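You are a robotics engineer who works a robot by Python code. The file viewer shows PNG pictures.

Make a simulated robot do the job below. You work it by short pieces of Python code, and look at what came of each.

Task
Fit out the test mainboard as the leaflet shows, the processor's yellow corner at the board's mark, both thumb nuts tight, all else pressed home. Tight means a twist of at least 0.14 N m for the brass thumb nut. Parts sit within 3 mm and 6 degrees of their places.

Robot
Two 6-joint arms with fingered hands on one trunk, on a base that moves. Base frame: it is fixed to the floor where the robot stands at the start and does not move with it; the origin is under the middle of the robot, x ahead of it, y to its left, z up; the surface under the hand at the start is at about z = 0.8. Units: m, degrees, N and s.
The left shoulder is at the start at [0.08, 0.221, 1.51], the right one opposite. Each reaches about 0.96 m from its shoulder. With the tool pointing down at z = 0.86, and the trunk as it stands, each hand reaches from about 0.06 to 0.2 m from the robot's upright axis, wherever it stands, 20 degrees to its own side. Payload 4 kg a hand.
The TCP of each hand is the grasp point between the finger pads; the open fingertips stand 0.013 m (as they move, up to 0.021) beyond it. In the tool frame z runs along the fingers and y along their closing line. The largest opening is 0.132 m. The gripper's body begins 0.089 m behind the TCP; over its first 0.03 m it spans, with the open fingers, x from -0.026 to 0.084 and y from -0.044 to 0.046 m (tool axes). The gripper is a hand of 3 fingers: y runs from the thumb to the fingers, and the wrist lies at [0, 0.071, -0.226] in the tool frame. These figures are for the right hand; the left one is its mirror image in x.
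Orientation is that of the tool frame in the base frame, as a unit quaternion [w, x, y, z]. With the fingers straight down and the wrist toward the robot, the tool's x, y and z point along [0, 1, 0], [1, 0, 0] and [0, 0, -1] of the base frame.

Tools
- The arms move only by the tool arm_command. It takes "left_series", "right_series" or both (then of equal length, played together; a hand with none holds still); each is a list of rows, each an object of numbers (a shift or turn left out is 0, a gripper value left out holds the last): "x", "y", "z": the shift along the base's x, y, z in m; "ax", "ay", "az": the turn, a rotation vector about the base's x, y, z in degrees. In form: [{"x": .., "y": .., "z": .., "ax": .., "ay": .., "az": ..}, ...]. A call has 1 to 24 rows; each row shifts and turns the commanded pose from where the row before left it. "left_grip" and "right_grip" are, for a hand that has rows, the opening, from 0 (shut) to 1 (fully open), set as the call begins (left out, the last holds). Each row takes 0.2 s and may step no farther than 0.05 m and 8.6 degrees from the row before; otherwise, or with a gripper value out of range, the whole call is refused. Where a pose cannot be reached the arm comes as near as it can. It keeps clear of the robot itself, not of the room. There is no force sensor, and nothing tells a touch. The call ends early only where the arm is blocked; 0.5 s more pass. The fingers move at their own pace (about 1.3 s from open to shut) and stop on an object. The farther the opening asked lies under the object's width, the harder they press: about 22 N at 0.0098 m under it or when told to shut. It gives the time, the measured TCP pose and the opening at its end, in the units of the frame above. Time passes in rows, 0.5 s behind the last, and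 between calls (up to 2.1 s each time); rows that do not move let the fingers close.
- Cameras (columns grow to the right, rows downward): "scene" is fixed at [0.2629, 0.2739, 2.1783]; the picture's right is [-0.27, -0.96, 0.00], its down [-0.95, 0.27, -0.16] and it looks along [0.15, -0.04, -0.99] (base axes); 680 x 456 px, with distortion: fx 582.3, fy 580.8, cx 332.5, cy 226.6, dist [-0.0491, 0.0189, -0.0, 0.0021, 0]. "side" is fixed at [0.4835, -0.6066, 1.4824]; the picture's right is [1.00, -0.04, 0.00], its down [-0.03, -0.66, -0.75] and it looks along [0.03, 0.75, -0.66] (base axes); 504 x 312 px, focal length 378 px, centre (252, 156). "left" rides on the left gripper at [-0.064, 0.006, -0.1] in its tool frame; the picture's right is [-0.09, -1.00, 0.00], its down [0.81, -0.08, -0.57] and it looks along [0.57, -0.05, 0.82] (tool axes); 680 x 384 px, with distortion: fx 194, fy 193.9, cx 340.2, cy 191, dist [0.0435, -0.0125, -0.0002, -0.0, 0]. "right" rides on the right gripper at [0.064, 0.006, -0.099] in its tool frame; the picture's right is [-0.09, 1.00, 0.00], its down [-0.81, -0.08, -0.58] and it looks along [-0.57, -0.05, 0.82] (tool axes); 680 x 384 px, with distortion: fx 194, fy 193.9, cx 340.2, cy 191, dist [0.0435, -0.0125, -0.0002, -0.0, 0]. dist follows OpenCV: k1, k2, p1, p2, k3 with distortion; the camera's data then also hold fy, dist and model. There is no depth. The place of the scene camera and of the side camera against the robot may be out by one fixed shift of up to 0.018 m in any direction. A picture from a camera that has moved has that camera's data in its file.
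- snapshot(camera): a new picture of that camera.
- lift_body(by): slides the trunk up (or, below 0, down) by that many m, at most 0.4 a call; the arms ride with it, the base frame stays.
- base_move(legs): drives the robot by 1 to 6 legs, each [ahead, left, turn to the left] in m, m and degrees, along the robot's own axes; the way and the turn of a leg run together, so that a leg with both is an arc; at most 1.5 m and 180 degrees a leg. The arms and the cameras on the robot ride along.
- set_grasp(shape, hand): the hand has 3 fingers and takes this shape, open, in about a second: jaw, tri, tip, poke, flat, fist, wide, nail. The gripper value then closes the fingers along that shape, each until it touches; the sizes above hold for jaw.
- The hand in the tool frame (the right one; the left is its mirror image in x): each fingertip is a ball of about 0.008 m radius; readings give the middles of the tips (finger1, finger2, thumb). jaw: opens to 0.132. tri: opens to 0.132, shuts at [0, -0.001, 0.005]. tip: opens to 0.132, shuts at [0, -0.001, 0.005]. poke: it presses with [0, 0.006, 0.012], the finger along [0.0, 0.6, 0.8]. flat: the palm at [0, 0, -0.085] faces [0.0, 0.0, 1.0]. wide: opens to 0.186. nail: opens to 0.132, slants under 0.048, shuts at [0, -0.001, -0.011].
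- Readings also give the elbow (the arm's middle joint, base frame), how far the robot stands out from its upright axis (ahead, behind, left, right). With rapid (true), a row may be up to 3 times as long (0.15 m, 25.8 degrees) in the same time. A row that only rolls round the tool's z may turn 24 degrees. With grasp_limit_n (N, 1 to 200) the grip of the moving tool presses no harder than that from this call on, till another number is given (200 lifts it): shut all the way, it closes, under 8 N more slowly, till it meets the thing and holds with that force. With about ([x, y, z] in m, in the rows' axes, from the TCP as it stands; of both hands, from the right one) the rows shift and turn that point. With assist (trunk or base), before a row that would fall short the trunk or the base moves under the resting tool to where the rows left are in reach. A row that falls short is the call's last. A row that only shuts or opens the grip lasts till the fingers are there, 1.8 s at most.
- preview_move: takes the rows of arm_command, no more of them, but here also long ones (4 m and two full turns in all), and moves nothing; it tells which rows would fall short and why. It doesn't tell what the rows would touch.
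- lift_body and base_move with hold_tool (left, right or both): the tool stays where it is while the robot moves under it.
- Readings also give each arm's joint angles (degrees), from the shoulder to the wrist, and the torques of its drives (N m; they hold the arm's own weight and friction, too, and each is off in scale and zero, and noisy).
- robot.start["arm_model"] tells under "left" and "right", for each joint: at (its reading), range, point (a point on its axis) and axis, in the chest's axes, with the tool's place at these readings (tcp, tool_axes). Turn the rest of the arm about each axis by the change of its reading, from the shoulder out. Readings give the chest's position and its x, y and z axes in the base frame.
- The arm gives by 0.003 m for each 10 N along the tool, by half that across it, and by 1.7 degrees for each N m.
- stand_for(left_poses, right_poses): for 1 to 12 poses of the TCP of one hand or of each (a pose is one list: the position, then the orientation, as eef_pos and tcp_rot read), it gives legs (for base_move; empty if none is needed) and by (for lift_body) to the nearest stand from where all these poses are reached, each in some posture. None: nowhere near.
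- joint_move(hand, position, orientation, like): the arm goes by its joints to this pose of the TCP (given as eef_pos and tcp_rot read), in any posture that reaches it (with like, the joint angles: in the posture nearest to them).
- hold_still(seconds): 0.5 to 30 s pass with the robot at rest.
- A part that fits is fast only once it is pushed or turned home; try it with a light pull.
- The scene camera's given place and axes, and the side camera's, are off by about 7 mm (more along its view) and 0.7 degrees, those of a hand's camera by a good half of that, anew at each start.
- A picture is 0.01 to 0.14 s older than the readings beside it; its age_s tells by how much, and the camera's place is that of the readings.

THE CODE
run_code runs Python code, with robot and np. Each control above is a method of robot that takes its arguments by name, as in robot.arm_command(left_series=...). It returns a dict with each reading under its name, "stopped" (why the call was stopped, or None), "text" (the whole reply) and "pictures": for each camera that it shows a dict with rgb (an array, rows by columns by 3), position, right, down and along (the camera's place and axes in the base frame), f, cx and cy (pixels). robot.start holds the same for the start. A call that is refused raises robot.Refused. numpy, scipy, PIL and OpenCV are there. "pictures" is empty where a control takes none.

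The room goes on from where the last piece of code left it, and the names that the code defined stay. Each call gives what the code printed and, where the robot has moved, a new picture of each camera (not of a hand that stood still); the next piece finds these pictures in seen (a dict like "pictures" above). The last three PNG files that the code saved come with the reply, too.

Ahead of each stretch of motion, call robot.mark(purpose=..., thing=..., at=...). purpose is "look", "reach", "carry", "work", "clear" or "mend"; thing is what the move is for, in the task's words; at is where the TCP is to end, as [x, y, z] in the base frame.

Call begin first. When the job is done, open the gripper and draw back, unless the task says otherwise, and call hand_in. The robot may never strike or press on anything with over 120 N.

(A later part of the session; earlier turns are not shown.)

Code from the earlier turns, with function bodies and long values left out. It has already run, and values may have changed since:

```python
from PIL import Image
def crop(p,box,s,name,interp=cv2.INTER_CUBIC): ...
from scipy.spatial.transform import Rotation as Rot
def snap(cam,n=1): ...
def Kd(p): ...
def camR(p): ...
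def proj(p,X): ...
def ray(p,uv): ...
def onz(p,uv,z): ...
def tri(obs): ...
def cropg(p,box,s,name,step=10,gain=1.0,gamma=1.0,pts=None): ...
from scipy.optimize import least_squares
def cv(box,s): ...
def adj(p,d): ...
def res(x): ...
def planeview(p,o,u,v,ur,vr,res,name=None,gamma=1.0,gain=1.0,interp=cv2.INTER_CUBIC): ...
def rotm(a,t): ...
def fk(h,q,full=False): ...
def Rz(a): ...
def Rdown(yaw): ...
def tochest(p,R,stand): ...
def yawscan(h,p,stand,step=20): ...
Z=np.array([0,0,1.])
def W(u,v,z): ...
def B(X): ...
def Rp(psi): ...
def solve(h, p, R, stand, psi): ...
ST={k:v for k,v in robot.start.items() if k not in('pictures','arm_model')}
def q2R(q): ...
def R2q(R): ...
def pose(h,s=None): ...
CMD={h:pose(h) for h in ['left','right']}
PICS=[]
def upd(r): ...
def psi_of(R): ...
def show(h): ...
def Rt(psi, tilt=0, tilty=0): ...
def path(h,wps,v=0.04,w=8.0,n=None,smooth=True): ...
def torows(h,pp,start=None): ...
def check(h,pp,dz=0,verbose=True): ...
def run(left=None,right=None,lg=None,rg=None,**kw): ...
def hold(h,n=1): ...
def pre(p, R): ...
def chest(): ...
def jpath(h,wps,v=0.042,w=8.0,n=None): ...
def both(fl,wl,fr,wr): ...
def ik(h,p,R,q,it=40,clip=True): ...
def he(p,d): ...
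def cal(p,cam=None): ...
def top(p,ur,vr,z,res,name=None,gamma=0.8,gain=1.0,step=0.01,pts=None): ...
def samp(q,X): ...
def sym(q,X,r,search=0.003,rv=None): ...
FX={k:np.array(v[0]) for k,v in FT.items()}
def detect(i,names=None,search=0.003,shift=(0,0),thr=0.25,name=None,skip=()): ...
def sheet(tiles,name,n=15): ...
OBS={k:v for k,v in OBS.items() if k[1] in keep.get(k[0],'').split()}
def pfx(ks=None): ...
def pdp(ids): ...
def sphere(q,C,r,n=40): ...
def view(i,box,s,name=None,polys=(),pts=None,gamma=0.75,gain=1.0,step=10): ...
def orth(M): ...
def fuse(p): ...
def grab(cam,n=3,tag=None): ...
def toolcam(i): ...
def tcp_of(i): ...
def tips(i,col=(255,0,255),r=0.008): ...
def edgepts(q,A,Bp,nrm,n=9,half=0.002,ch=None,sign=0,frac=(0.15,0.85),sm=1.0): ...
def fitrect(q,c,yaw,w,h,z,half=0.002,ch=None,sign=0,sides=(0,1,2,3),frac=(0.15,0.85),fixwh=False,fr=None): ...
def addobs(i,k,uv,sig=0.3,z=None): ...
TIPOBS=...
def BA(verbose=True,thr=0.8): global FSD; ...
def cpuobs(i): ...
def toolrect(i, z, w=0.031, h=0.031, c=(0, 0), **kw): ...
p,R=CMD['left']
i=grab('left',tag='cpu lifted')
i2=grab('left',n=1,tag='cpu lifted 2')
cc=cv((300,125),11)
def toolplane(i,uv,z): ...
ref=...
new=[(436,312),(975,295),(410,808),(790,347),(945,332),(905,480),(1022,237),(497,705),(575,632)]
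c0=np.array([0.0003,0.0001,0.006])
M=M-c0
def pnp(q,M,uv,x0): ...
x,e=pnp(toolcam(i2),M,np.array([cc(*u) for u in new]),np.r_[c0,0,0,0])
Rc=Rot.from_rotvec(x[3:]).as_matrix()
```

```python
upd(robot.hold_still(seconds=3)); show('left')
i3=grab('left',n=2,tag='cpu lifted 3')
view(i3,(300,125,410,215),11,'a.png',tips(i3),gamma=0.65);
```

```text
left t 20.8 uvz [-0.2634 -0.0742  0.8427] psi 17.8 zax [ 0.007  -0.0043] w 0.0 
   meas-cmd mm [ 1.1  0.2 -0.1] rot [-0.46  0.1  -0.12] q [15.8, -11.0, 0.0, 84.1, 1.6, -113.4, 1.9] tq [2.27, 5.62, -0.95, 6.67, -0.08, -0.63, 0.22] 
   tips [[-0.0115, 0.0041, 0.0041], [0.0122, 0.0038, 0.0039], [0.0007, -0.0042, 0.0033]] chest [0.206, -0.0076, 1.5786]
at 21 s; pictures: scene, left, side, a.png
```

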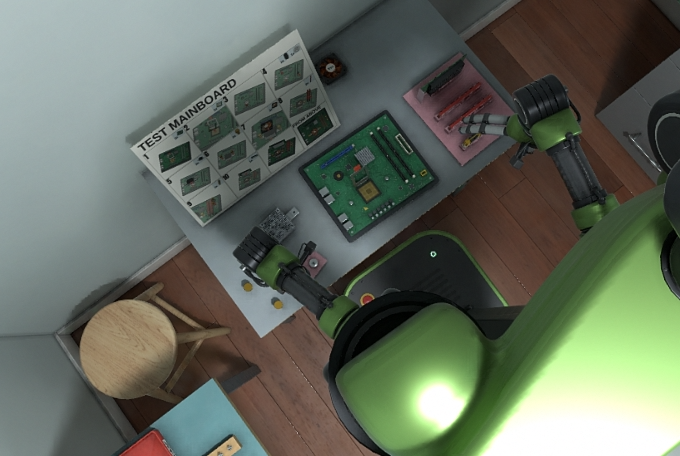

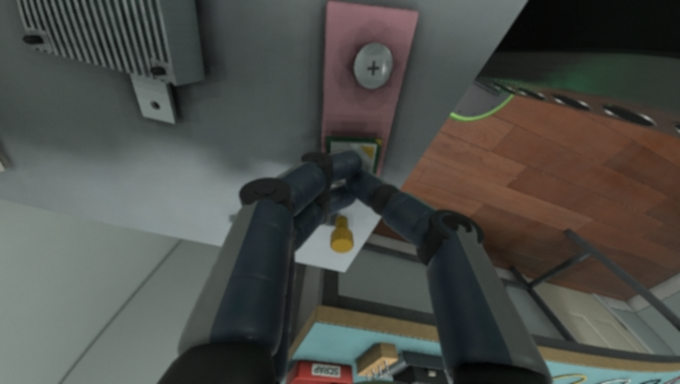

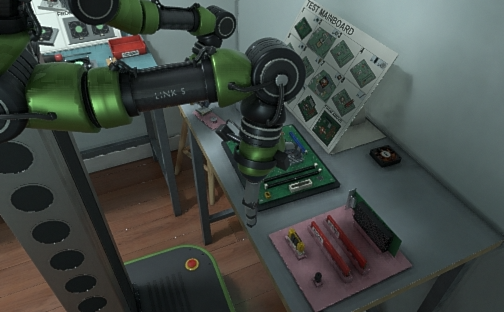

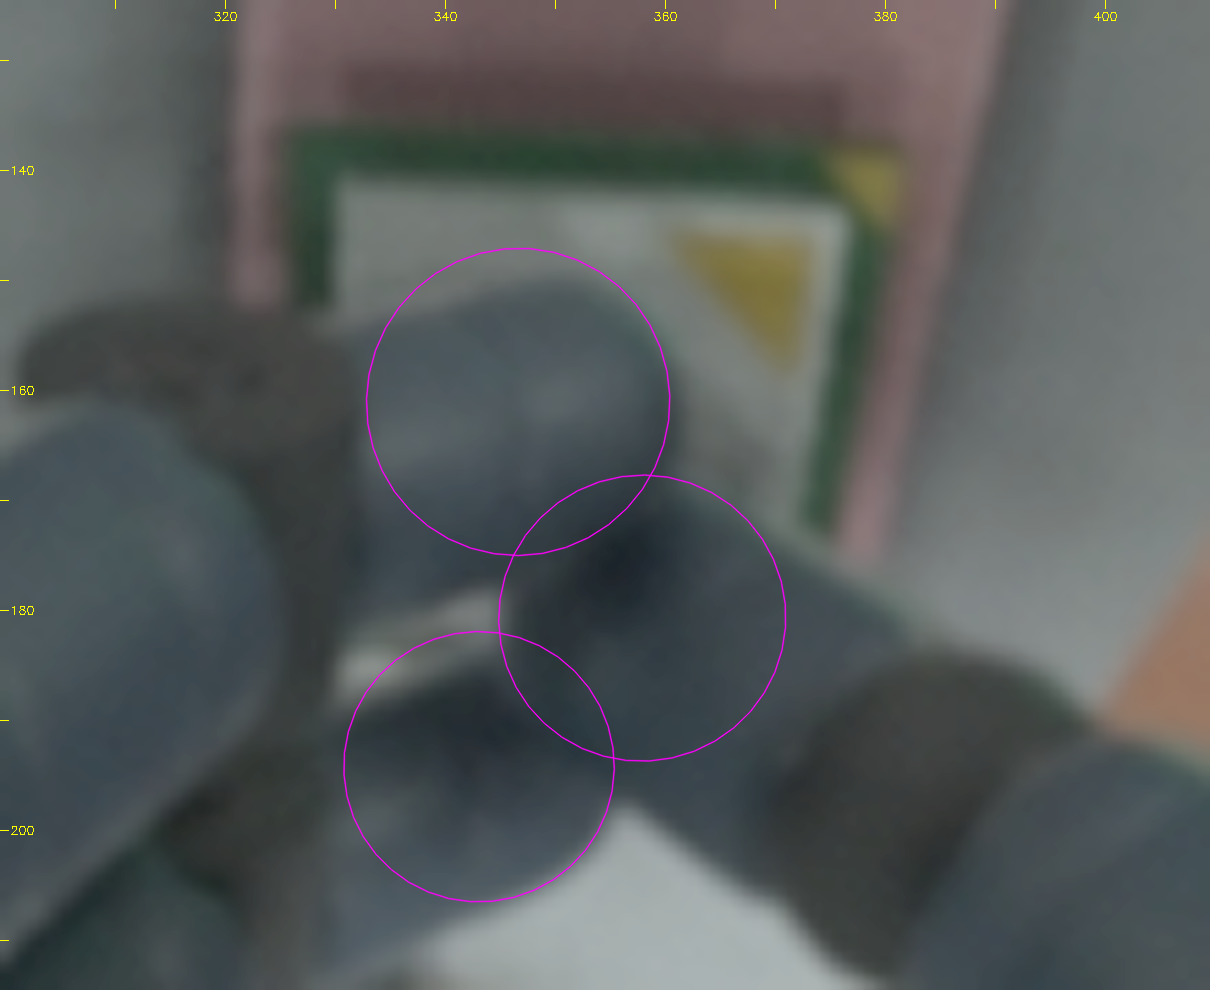

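```python
def settip(h,i,dHE,sg=(0.8,1.0)):
    q=he(toolcam(i),np.r_[dHE,0,0,0])
    TIPOBS[h]=[(np.array(X),proj(q,np.array(X)),np.array(sg)) for X in [(0,0.074,0.005),(0,-0.075,0.004),(0,0,0.0045)]]
settip('left',13,[0,-0.001,0.0013])
BA(); pfx(['cpu','bat','sock','screwFL','tabNL','smatFR'])
robot.mark(purpose='mend',thing='processor',at=W(-0.265,-0.076,0.817).tolist())
p,R=CMD['left']
run(path('left',[(p-Z*0.008,Rt(17,1.3))],n=4),lg=0.40); show('left')
i=grab('left',tag='cpu hover2'); T=detect(i,['bat','hsL'],search=0.002)
addobs(i,'smatFR',proj(cal(i),W(*FX['smatFR'])),50)
BA(False); print(B(tcp_of(i)[0]))
x,cs=fitrect(cal(i),FX['cpu']+[0,-0.0015,0],16,.032,.031,FX['cpu'][2],ch=[1,0,0],sign=-1,half=0.003); print('IHS',x)
view(i,(260,110,440,230),7,'a.png',tips(i));
```

```text
cost 61.5 nobs 300 tip [ 0.2 -0.1 -0.6 -0.3 -0.2 -0.2]
left HE mm [-6.39 -0.48  3.12] deg [-0.14 -0.15 -0.  ] sd [0.36 0.45 0.49] [0.14 0.1  0.09]
right HE mm [-2.12 -1.08  2.92] deg [ 0.09 -0.18  0.39] sd [1.12 1.35 0.99] [0.22 0.15 0.15]
big: []
cpu [-264.4  -74.3  816.4] [0.6 0.4 0.9] | bat [-208.1  -62.7  816. ] [0.5 0.4 0.8] | sock [ -1.3   3.1 819.9] [0.5 0.4 0.8] | screwFL [-91.  131.7 817.9] [0.6 0.5 0.8] | tabNL [-408.7 -135.   799.6] [1.5 0.9 1.6] | smatFR [-191.7  -29.4  801.4] [0.9 0.7 1.3] | 
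left t 22.0 uvz [-0.2634 -0.0746  0.8355] psi 17.1 zax [-0.0026  0.0114] w 0.0522 
   meas-cmd mm [ 1.1 -0.2  0.7] rot [-0.42  0.48  0.11] q [15.5, -11.1, 0.0, 83.0, 1.2, -111.2, 1.6] tq [1.63, 5.84, -0.76, 6.23, -0.19, -0.46, 0.32] 
   tips [[-0.0122, 0.0339, 0.0049], [0.0127, 0.0341, 0.0052], [-0.0003, -0.0348, 0.0044]] chest [0.206, -0.0076, 1.5786]
19 left bat(0.7,0.0|0.00) hsL(0.9,-0.1|0.06)
[-0.264  -0.0742  0.8349]
IHS [-263.8864  -76.1628   20.0038   32.1517   30.6841    0.0826]
at 22 s; pictures: scene, left, side, a.png
```

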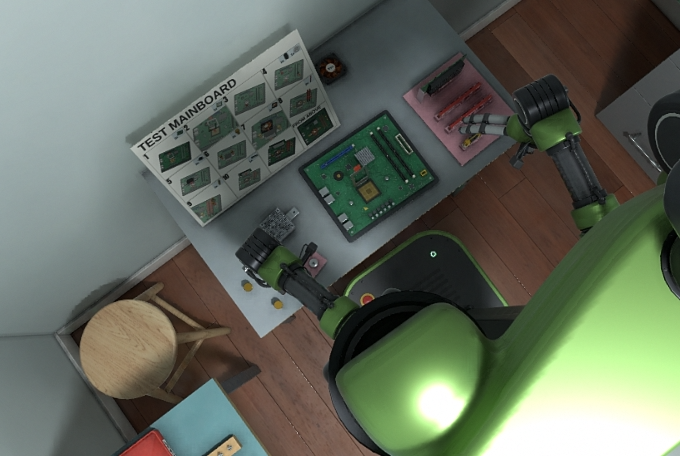

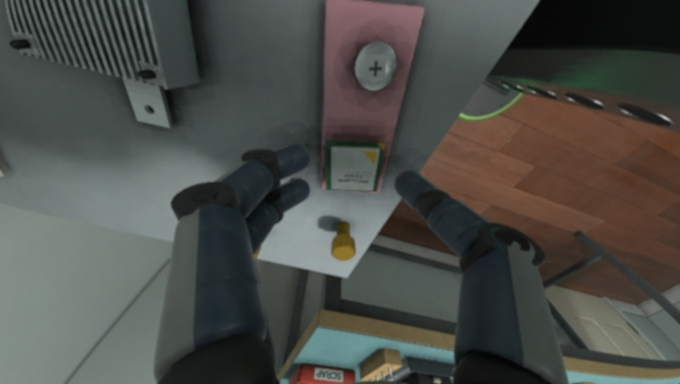

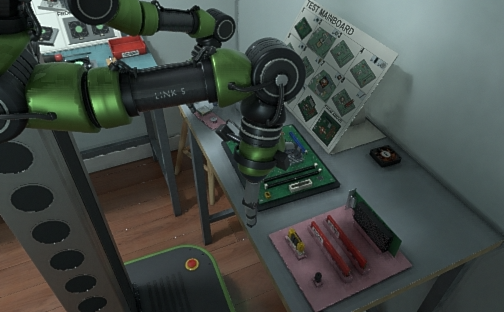

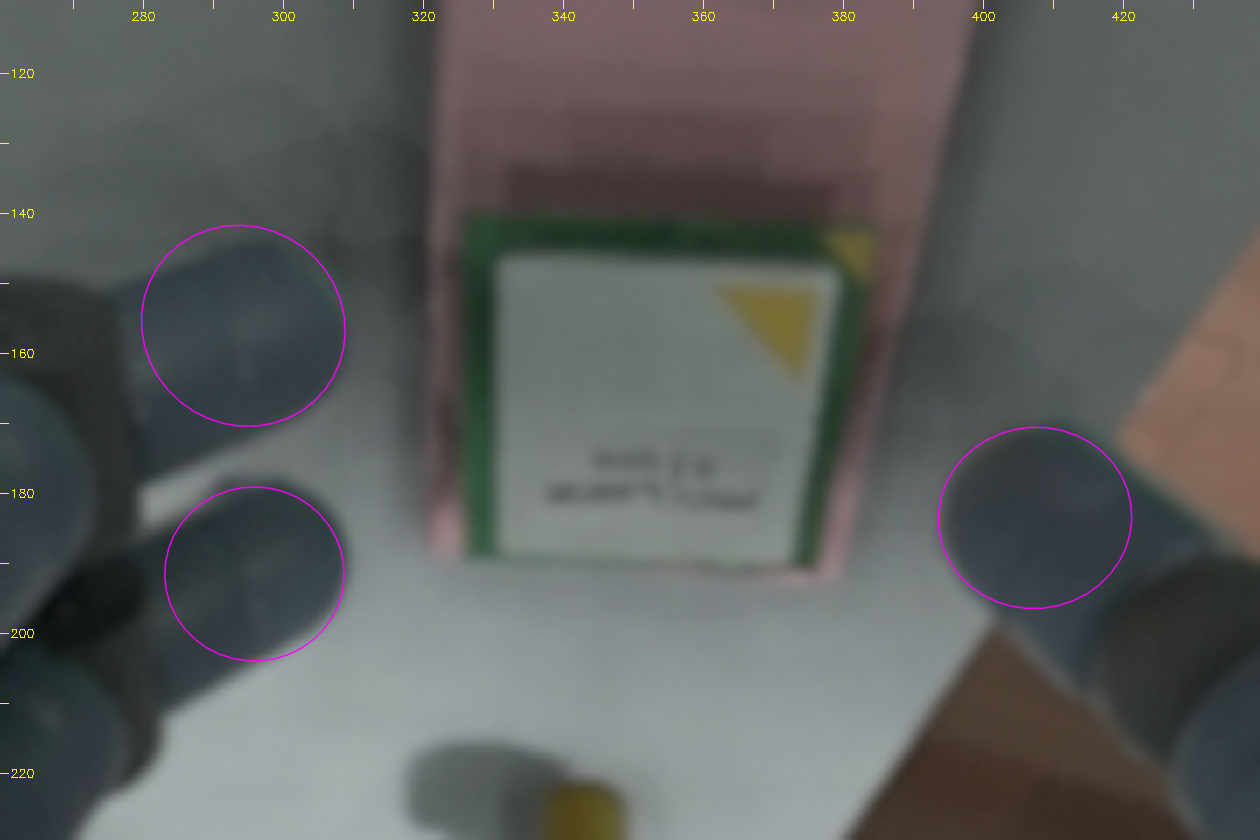

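```python
OBS.pop((i,'smatFR'))
CMD['left']=tcp_of(i)
run(path('left',[(W(-0.2640,-0.0760,0.8166),Rt(20,1.3))],v=0.01)); show('left')
run(hold('left',1),lg=0.0,grasp_limit_n=8); show('left')
i=grab('left',tag='cpu gripped2'); T=detect(i,['bat','hsL'],search=0.002); BA(False); print(B(tcp_of(i)[0]))
print(toolrect(i,0.000,ch=[1,0,0],sign=-1,half=0.003)[0])
view(i,(260,110,440,230),7,'a.png',tips(i));
```

```text
left t 22.9 uvz [-0.2647 -0.0767  0.8157] psi 19.8 zax [-0.0043  0.0268] w 0.0522 
   meas-cmd mm [-0.7 -0.7 -0.9] rot [-0.08 -0.36 -0.17] q [16.4, -10.7, 0.0, 79.5, 2.4, -107.1, 3.4] tq [2.44, 5.58, -0.3, 6.17, -0.05, -0.64, 0.29] 
   tips [[-0.0122, 0.0339, 0.0049], [0.0127, 0.0341, 0.0052], [-0.0003, -0.0348, 0.0044]] chest [0.206, -0.0075, 1.5786]
left t 24.4 uvz [-0.2649 -0.0768  0.8172] psi 20.0 zax [-0.0058  0.0283] w 0.0335 
   meas-cmd mm [-0.9 -0.8  0.6] rot [ 0.03 -0.41  0.03] q [16.5, -10.7, 0.0, 79.7, 2.5, -107.2, 3.5] tq [1.92, 3.5, -0.71, 4.81, -0.07, -0.92, 0.18] 
   tips [[-0.0118, 0.0225, 0.0051], [0.013, 0.0235, 0.005], [0.0002, -0.0267, 0.0031]] chest [0.2062, -0.0075, 1.5786]
20 left bat(0.1,-1.4|0.00) hsL(-0.3,-1.2|0.06)
[-0.2651 -0.0755  0.8167]
[ 0.1582  3.4364 -2.4832 32.7841 31.3688  0.2052]
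at 24 s; pictures: scene, left, side, a.png
```

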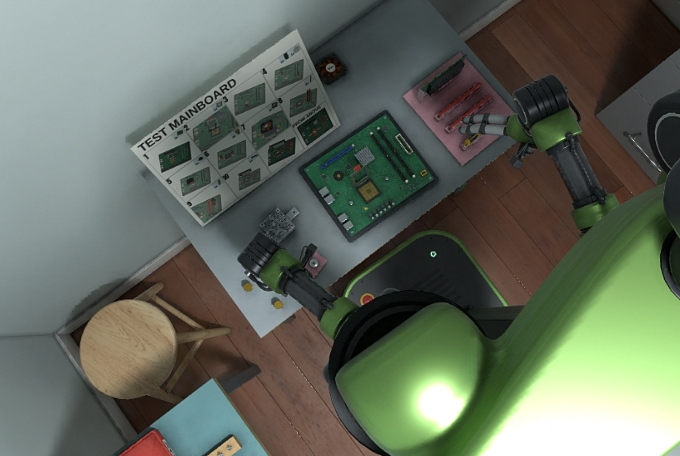

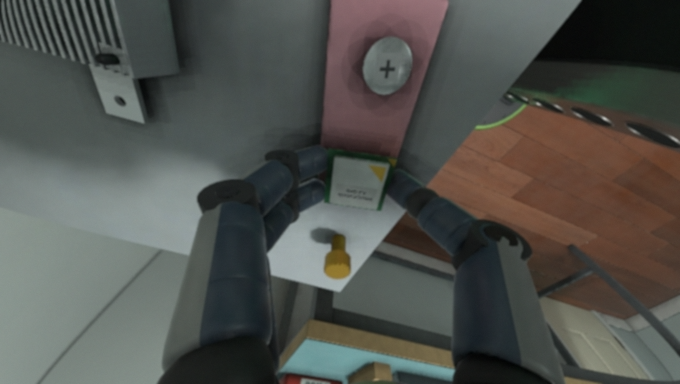

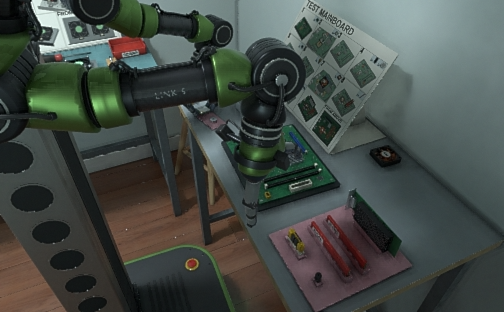

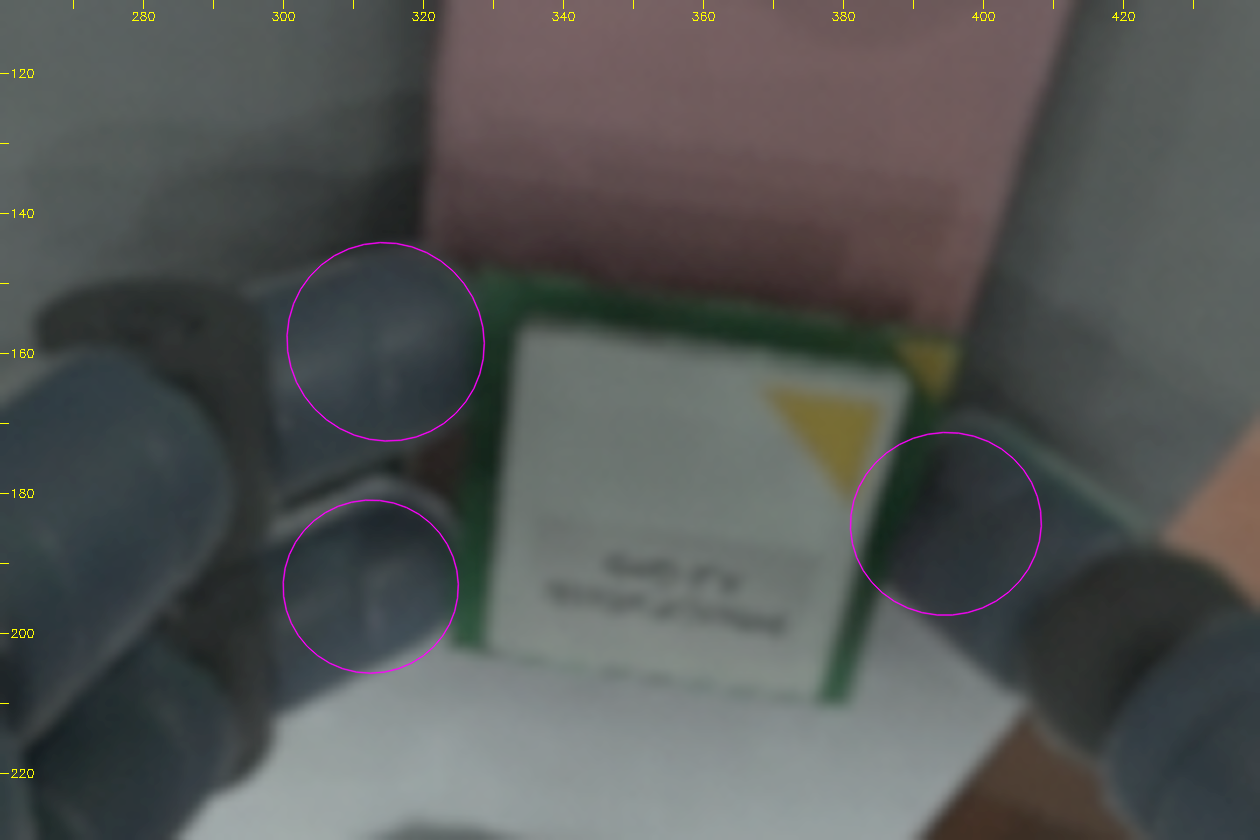

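```python
def cpu_model(i,ztop,c,yaw=0):
    # textured model from a picture in which the processor is level: sample points on lid and substrate
    q=toolcam(i); g=np.arange(-0.0145,0.0146,0.0005); A,Bq=np.meshgrid(g,g); P1=np.c_[A.ravel(),Bq.ravel(),np.full(A.size,-0.0035)]
    return P1
def fitpose(q,edges,x0,half=0.0015,iters=3):
    # edges: list of (A,B,normal,channel,sign,frac) in the part frame; q camera in the frame of x0
    x=np.array(x0,float)
    for it in range(iters):
        R=Rot.from_rotvec(x[3:]).as_matrix(); obs=[]
        for A,Bp,nr,ch,sg,fr in edges:
            E=edgepts(q,R@A+x[:3],R@Bp+x[:3],R@nr,half=half,ch=ch,sign=sg,frac=fr,n=7); obs.append((A,Bp,ray(q,proj(q,E))))
        def f(y):
            R=Rot.from_rotvec(y[3:]).as_matrix(); r=[]
            for A,Bp,rs in obs:
                n=np.cross(R@A+y[:3]-q['position'],R@Bp+y[:3]-q['position']); r+=list(rs@n/np.linalg.norm(n)*194)
            return np.r_[r,(y-x0)/np.r_[[0.05]*3,[2]*3]]
        so=least_squares(f,x,x_scale=[1e-3]*3+[1e-2]*3,loss='soft_l1',f_scale=0.3); x=so.x
    return x,np.sqrt(np.mean(so.fun**2))
a=view(20,(300,135,410,225),11,'a.png',tips(20),gamma=0.65)
```

```text
at 24 s; pictures: a.png
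```

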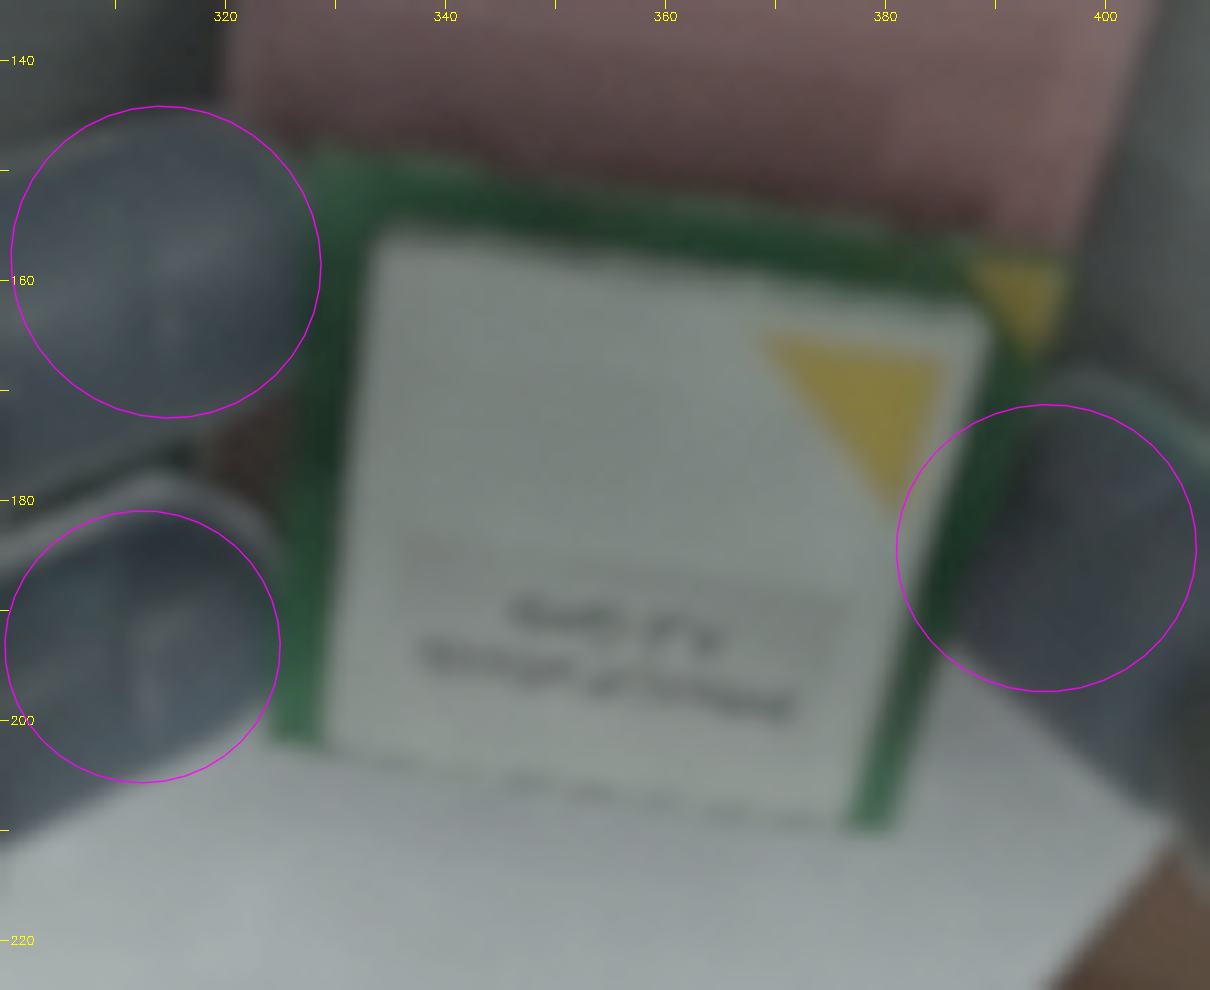

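```python
cc=cv((300,125),11); c2=cv((300,135),11)
zt=0.8206-0.8167
ref=[((305,320),zt+.0024),((893,368),zt+.0024),((283,826),zt),((788,858),zt),((676,392),zt),((852,410),zt),((820,562),zt),((962,297),zt+.0032),((222,824),zt+.003),((822,860),zt+.003),((372,722),zt),((457,668),zt)]
c0=np.array([0.0003,0.0001,zt+0.0038])
MCPU=np.array([toolplane(14,cc(*u),z) for u,z in ref])-c0; print(MCPU*1e3)
new=[(372,232),(995,316),(320,748),(848,826),(757,335),(950,357),(895,522),(1075,260),(270,742),(890,830),(417,652),(510,606)]
x,e=pnp(toolcam(20),MCPU,np.array([c2(*u) for u in new]),np.r_[c0,0,0,0]); print(x[:3]*1e3,np.degrees(x[3:]),np.round(e,1))
Rc=Rot.from_rotvec(x[3:]).as_matrix()
print('tips in cpu frame',(np.array(ST['left_fingertips'])-x[:3])@Rc*1e3)
```

```text
[[-15.2666  15.4513  -1.4   ]
 [-15.3505 -15.5691  -1.4   ]
 [ 16.2526  14.9749  -3.8   ]
 [ 15.8883 -15.4636  -3.8   ]
 [-14.1035  -4.019   -3.8   ]
 [-13.9019 -13.3091  -3.8   ]
 [ -4.6925 -13.421   -3.8   ]
 [-19.2628 -18.4851  -0.6   ]
 [ 18.7774  18.7919  -0.8   ]
 [ 18.1764 -18.4133  -0.8   ]
 [  8.2065  10.2232  -3.8   ]
 [  4.0401   5.693   -3.8   ]]
[-1.0042 -3.1263  0.9753] [ 5.6072 -0.83    1.4285] [ 0.  -0.1 -0.1  0.6  0.3  0.2  0.2  0.  -0.  -0.2 -0.5  0.7  0.6 -0.  -0.1 -0.7 -0.6 -0.1 -0.1 -0.   0.3 -0.1  0.1 -0.3]
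tips in cpu frame [[-10.107   26.1743   1.7393]
 [ 14.7053  26.5246   1.2136]
 [  0.667  -23.2772   4.4056]]
at 24 s; pictures: none, as the robot has not moved
```

```python
run(hold('left',3),lg=0.262); show('left')
i=grab('left',tag='cpu gripped3')
a=view(i,(300,135,410,225),11,'a.png',tips(i),gamma=0.65)
```

```text
left t 25.6 uvz [-0.2646 -0.0764  0.8182] psi 20.1 zax [-0.0072  0.0212] w 0.0337 
   meas-cmd mm [-0.6 -0.4  1.6] rot [-0.04 -0.    0.09] q [16.5, -10.6, 0.0, 79.6, 2.5, -107.6, 3.4] tq [2.04, 3.78, -0.33, 5.19, -0.07, -0.58, 0.22] 
   tips [[-0.0117, 0.0253, 0.0044], [0.0121, 0.0254, 0.005], [-0.0002, -0.0252, 0.0039]] chest [0.206, -0.0078, 1.5786]
at 26 s; pictures: scene, side, a.png
```

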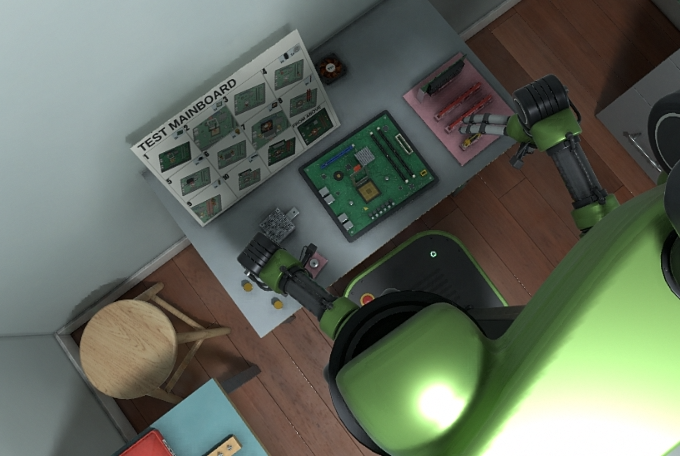

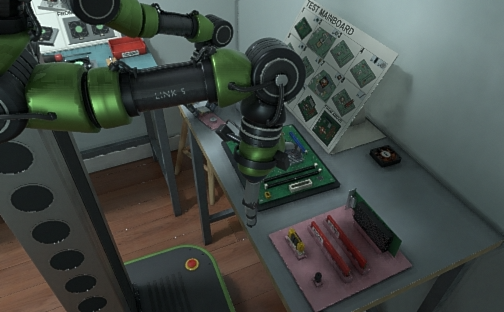

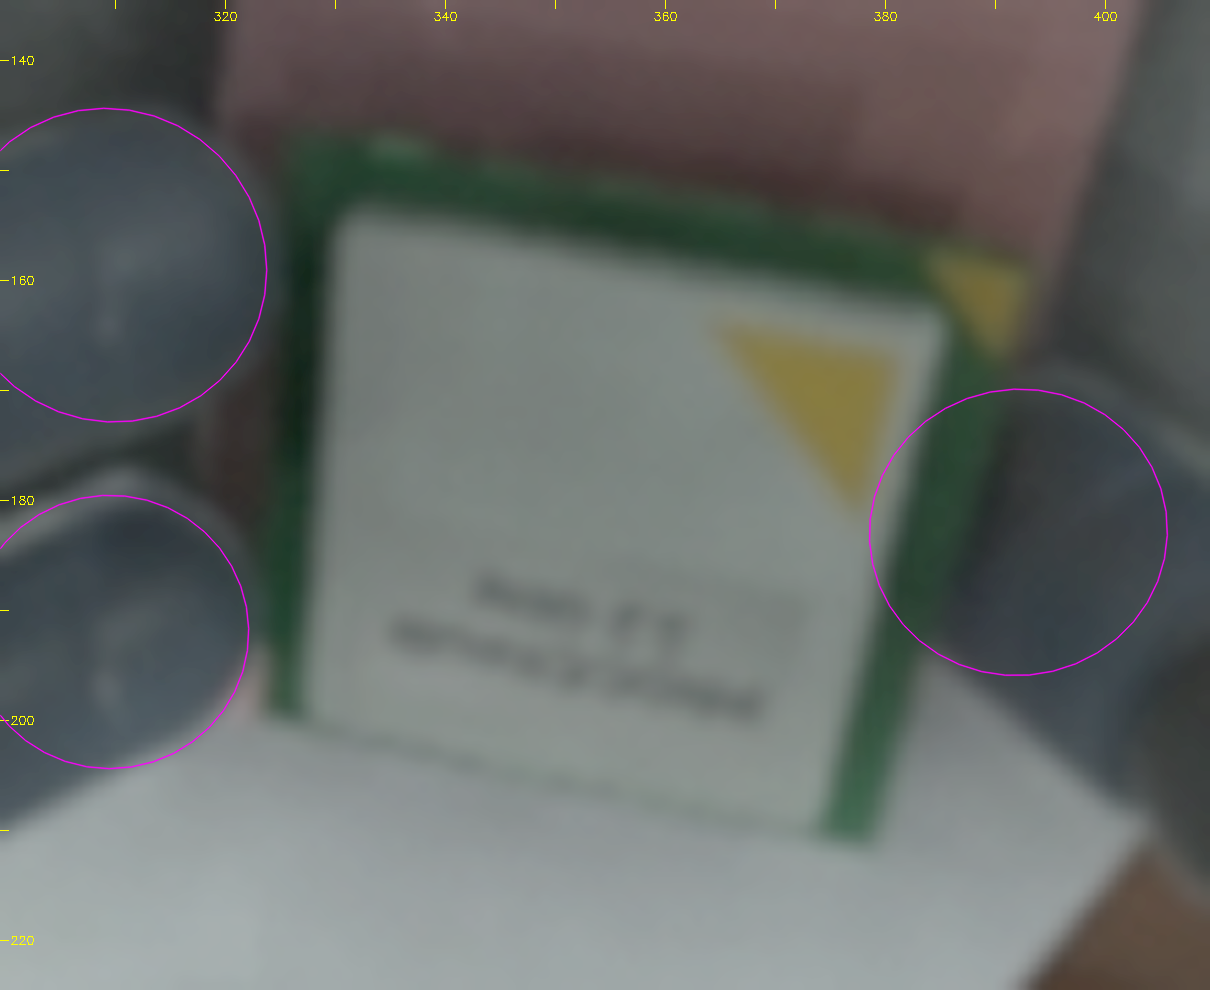

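```python
T=detect(21,['bat','hsL'],search=0.002); BA(False); print(B(tcp_of(21)[0]),B(tcp_of(20)[0]))
for z in [0.800,0.802,0.804,0.806]:
    for i in [6,7,13,14,19,4]:
        x,cs=fitrect(cal(i),(-.2355,-.0660),18,.100,.050,z,ch=[1,-1,0],sign=-1,half=0.004,sides=(1,3,0) if i in(6,7,4) else (1,3),frac=(0.15,0.5) if 0 else (0.3,0.7)); print(z,i,x)
new=[(338,207),(948,305),(303,722),(822,836),(715,322),(902,354),(856,528),(1035,264),(263,712),(875,845),(388,630),(475,587)]
x,e=pnp(toolcam(21),MCPU,np.array([c2(*u) for u in new]),np.r_[c0,0,0,0]); print(x[:3]*1e3,np.degrees(x[3:]),np.round(e,1))
Rc=Rot.from_rotvec(x[3:]).as_matrix()
print('tips in cpu frame',(np.array(ST['left_fingertips'])-x[:3])@Rc*1e3)
```

```text
21 left bat(0.6,-1.6|0.00) hsL(-0.3,-0.1|0.06)
[-0.2648 -0.0762  0.8172] [-0.265  -0.0758  0.8169]
0.8 6 [-231.6403  -67.2501   17.8193  100.       49.0975    0.5644]
0.8 7 [-231.9513  -67.3183   17.6265  100.       49.1004    0.59  ]
0.8 13 [-246.9142  -72.6181   17.9026  100.       49.1253    0.0474]
0.8 14 [-156.2726  -42.0442   20.0136  100.       48.5459    0.734 ]
0.8 19 [-250.4606  -73.5406   18.2108  100.       49.885     0.1636]
0.8 4 [-233.4282  -67.4416   17.8139  100.       49.5539    0.1526]
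0.802 6 [-231.8001  -67.4432   17.8267  100.       48.5923    0.5334]
0.802 7 [-232.1078  -67.5007   17.6011  100.       48.6054    0.5596]
0.802 13 [-262.99    -77.1002   17.6599  100.       49.4391    0.2568]
0.802 14 [-223.6468  -64.9722   17.3031  100.       48.6523    0.2097]
0.802 19 [-224.1741  -65.1293   17.5835  100.       48.5299    0.091 ]
0.802 4 [-231.9009  -67.2397   17.8049  100.       49.2224    0.1475]
0.804 6 [-231.9569  -67.6391   17.8176  100.       48.0911    0.5104]
0.804 7 [-232.2607  -67.6766   17.5939   99.9999   48.12      0.5331]
0.804 13 [-259.9278  -75.8866   17.7326  100.       48.753     0.1891]
0.804 14 [-255.8002  -74.6911   17.5516  100.       48.3781    0.2427]
0.804 19 [-272.9903  -80.3106   17.4964  100.       47.8253    0.1276]
0.804 4 [-230.612   -67.1079   17.731   100.       48.912     0.1643]
0.806 6 [-232.1149  -67.8366   17.8272  100.       47.5871    0.489 ]
0.806 7 [-232.412   -67.8593   17.6146  100.       47.6159    0.5059]
0.806 13 [-229.0482  -66.1472   17.7108  100.       47.0424    0.0536]
0.806 14 [-309.4441  -92.0676   13.0502  100.       46.4518    0.9395]
0.806 19 [-234.2862  -67.888    17.5154  100.       47.0868    0.1258]
0.806 4 [-229.7332  -67.0943   17.7693  100.       48.5807    0.2137]
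[-1.319  -1.609   1.3851] [14.0984 -0.2851 -0.1818] [ 0.2 -0.   0.5  1.4  0.1  0.1  0.1  0.  -0.7 -0.1 -0.5  0.6  0.4 -0.6 -0.  -1.2 -0.6  0.1 -0.3  0.   0.4 -0.1  0.3 -0.2]
tips in cpu frame [[-10.4681  26.8065  -3.5752]
 [ 13.3338  27.1099  -3.1441]
 [  1.2188 -22.2648   8.1795]]
at 26 s; pictures: none, as the robot has not moved
```

```python
robot.mark(purpose='mend',thing='processor',at=W(-0.264,-0.076,0.84).tolist())
p,R=CMD['left']
run([(p,R),(p,R),(p+Z*0.004,R),(p+Z*0.014,R),(p+Z*0.022,R)],lg=0.42)
upd(robot.set_grasp(shape='nail',hand='left')); show('left')
i=grab('left',tag='nail open')
view(i,(180,100,520,250),4,'a.png',tips(i),gamma=0.65);
```

```text
left t 29.1 uvz [-0.2649 -0.0773  0.8383] psi 19.9 zax [-0.0058  0.0283] w 0.1303 
   meas-cmd mm [-0.9 -1.3 -0.3] rot [ 0.03 -0.41 -0.07] q [16.4, -12.1, 0.0, 84.7, 2.6, -111.0, 3.7] tq [2.21, 5.08, -0.25, 6.58, -0.12, -0.58, 0.24] 
   tips [[-0.0118, 0.072, 0.0062], [0.0121, 0.0727, 0.0051], [-0.0003, -0.0737, 0.0042]] chest [0.206, -0.0076, 1.5786]
at 29 s; pictures: scene, left, side, a.png
```

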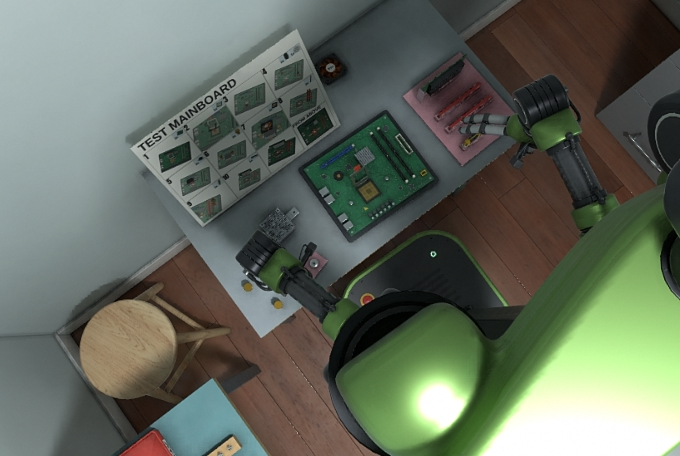

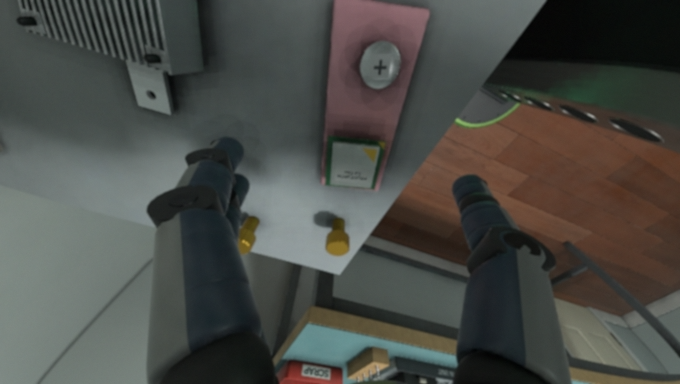

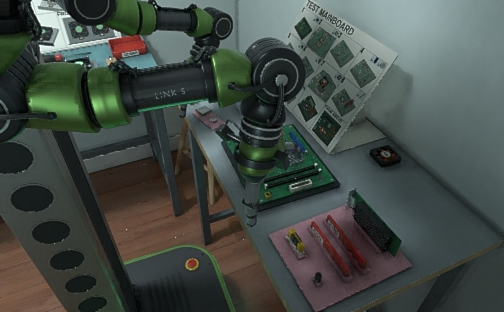

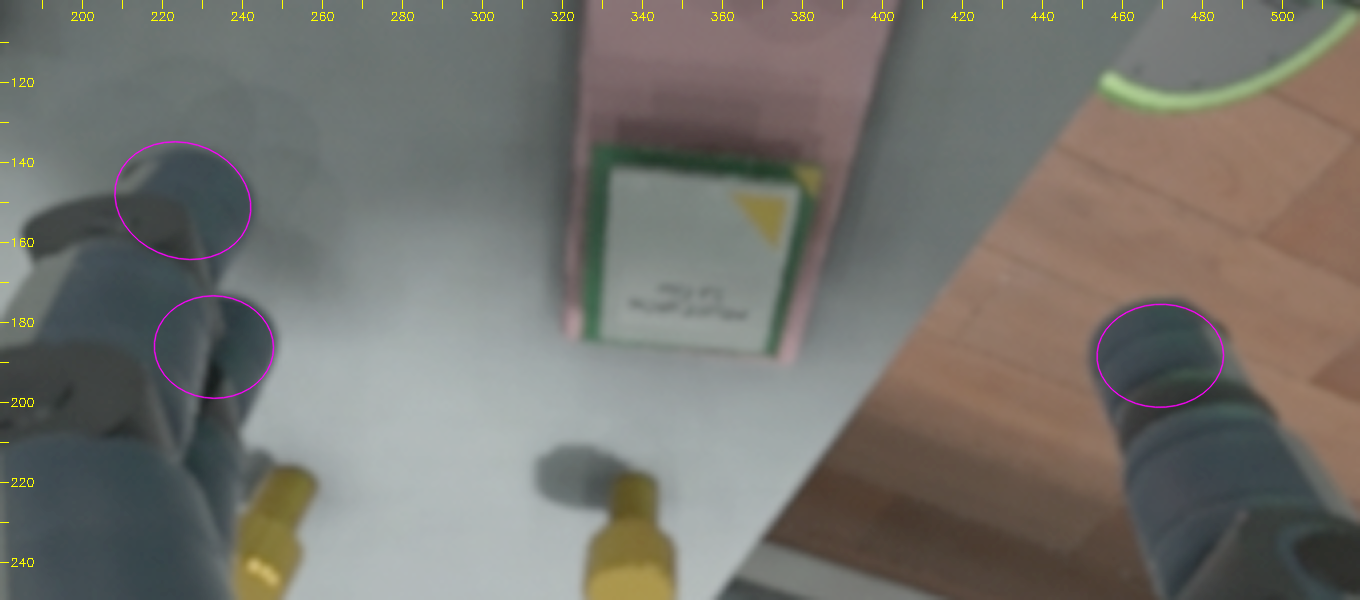

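```python
run(hold('left',1),lg=0.33); show('left')
i=grab('left',tag='nail 43')
view(i,(220,100,480,250),5,'a.png',tips(i),gamma=0.6);
```

```text
left t 31.5 uvz [-0.2649 -0.0773  0.8383] psi 19.9 zax [-0.0058  0.0283] w 0.0429 
   meas-cmd mm [-0.9 -1.3 -0.3] rot [ 0.03 -0.41 -0.07] q [16.4, -12.1, 0.0, 84.7, 2.6, -111.0, 3.7] tq [1.83, 4.91, -0.99, 6.56, -0.07, -0.54, 0.28] 
   tips [[-0.0117, 0.0295, -0.0114], [0.0121, 0.0306, -0.0111], [0.0003, -0.03, -0.012]] chest [0.206, -0.0076, 1.5786]
at 32 s; pictures: scene, left, side, a.png
```

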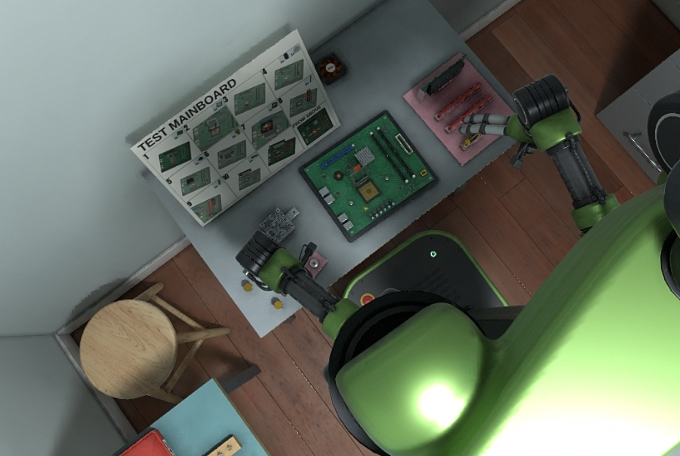

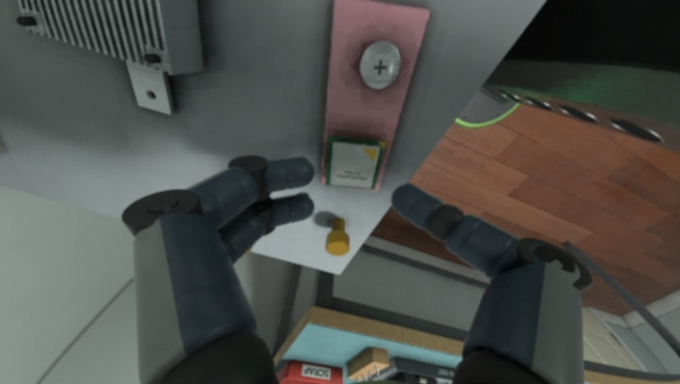

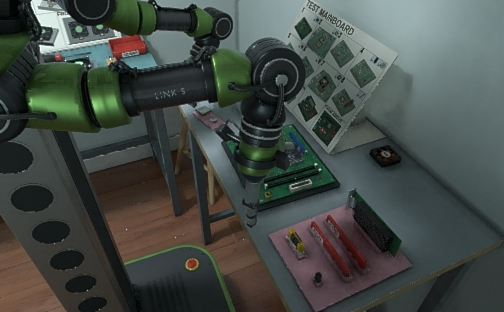

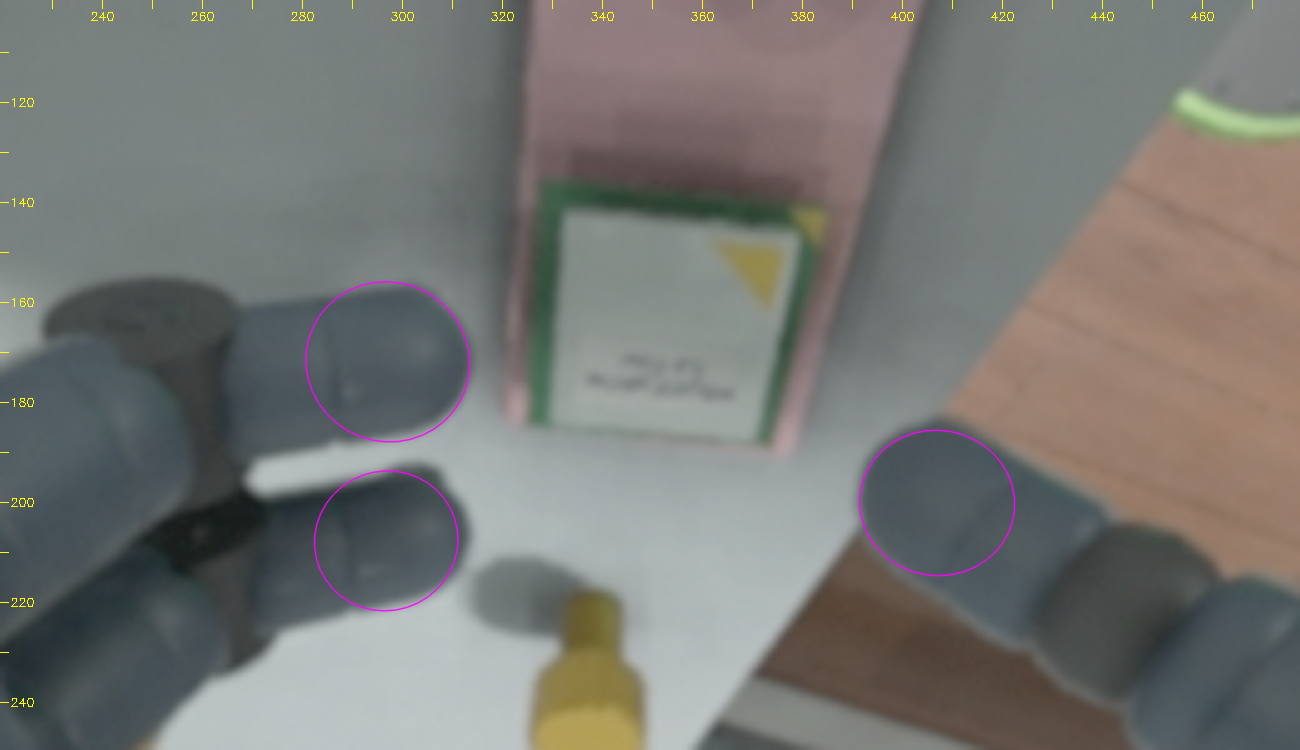

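```python
i=grab('left',n=10,tag='nail 43b')
a=view(i,(265,145,325,230),11,None,gamma=0.9,gain=1.8); b=view(i,(380,160,440,245),11,None,gamma=0.9,gain=1.8)
Image.fromarray(np.hstack([a,b])).save('a.png')
sd=snap('side',8); a=view(sd,(170,40,240,125),11,None,gamma=0.7)
b=view(22,(450,160,510,245),11,None,gamma=0.9,gain=1.8)
Image.fromarray(np.hstack([a,b])).save('b.png')
a=view(0,(195,125,255,210),11,None,gamma=0.9,gain=1.8); b=view(1,(190,165,250,250),11,None,gamma=0.9,gain=1.8)
Image.fromarray(np.hstack([a,b])).save('c.png')
```

```text
at 32 s; pictures: a.png, b.png, c.png
```

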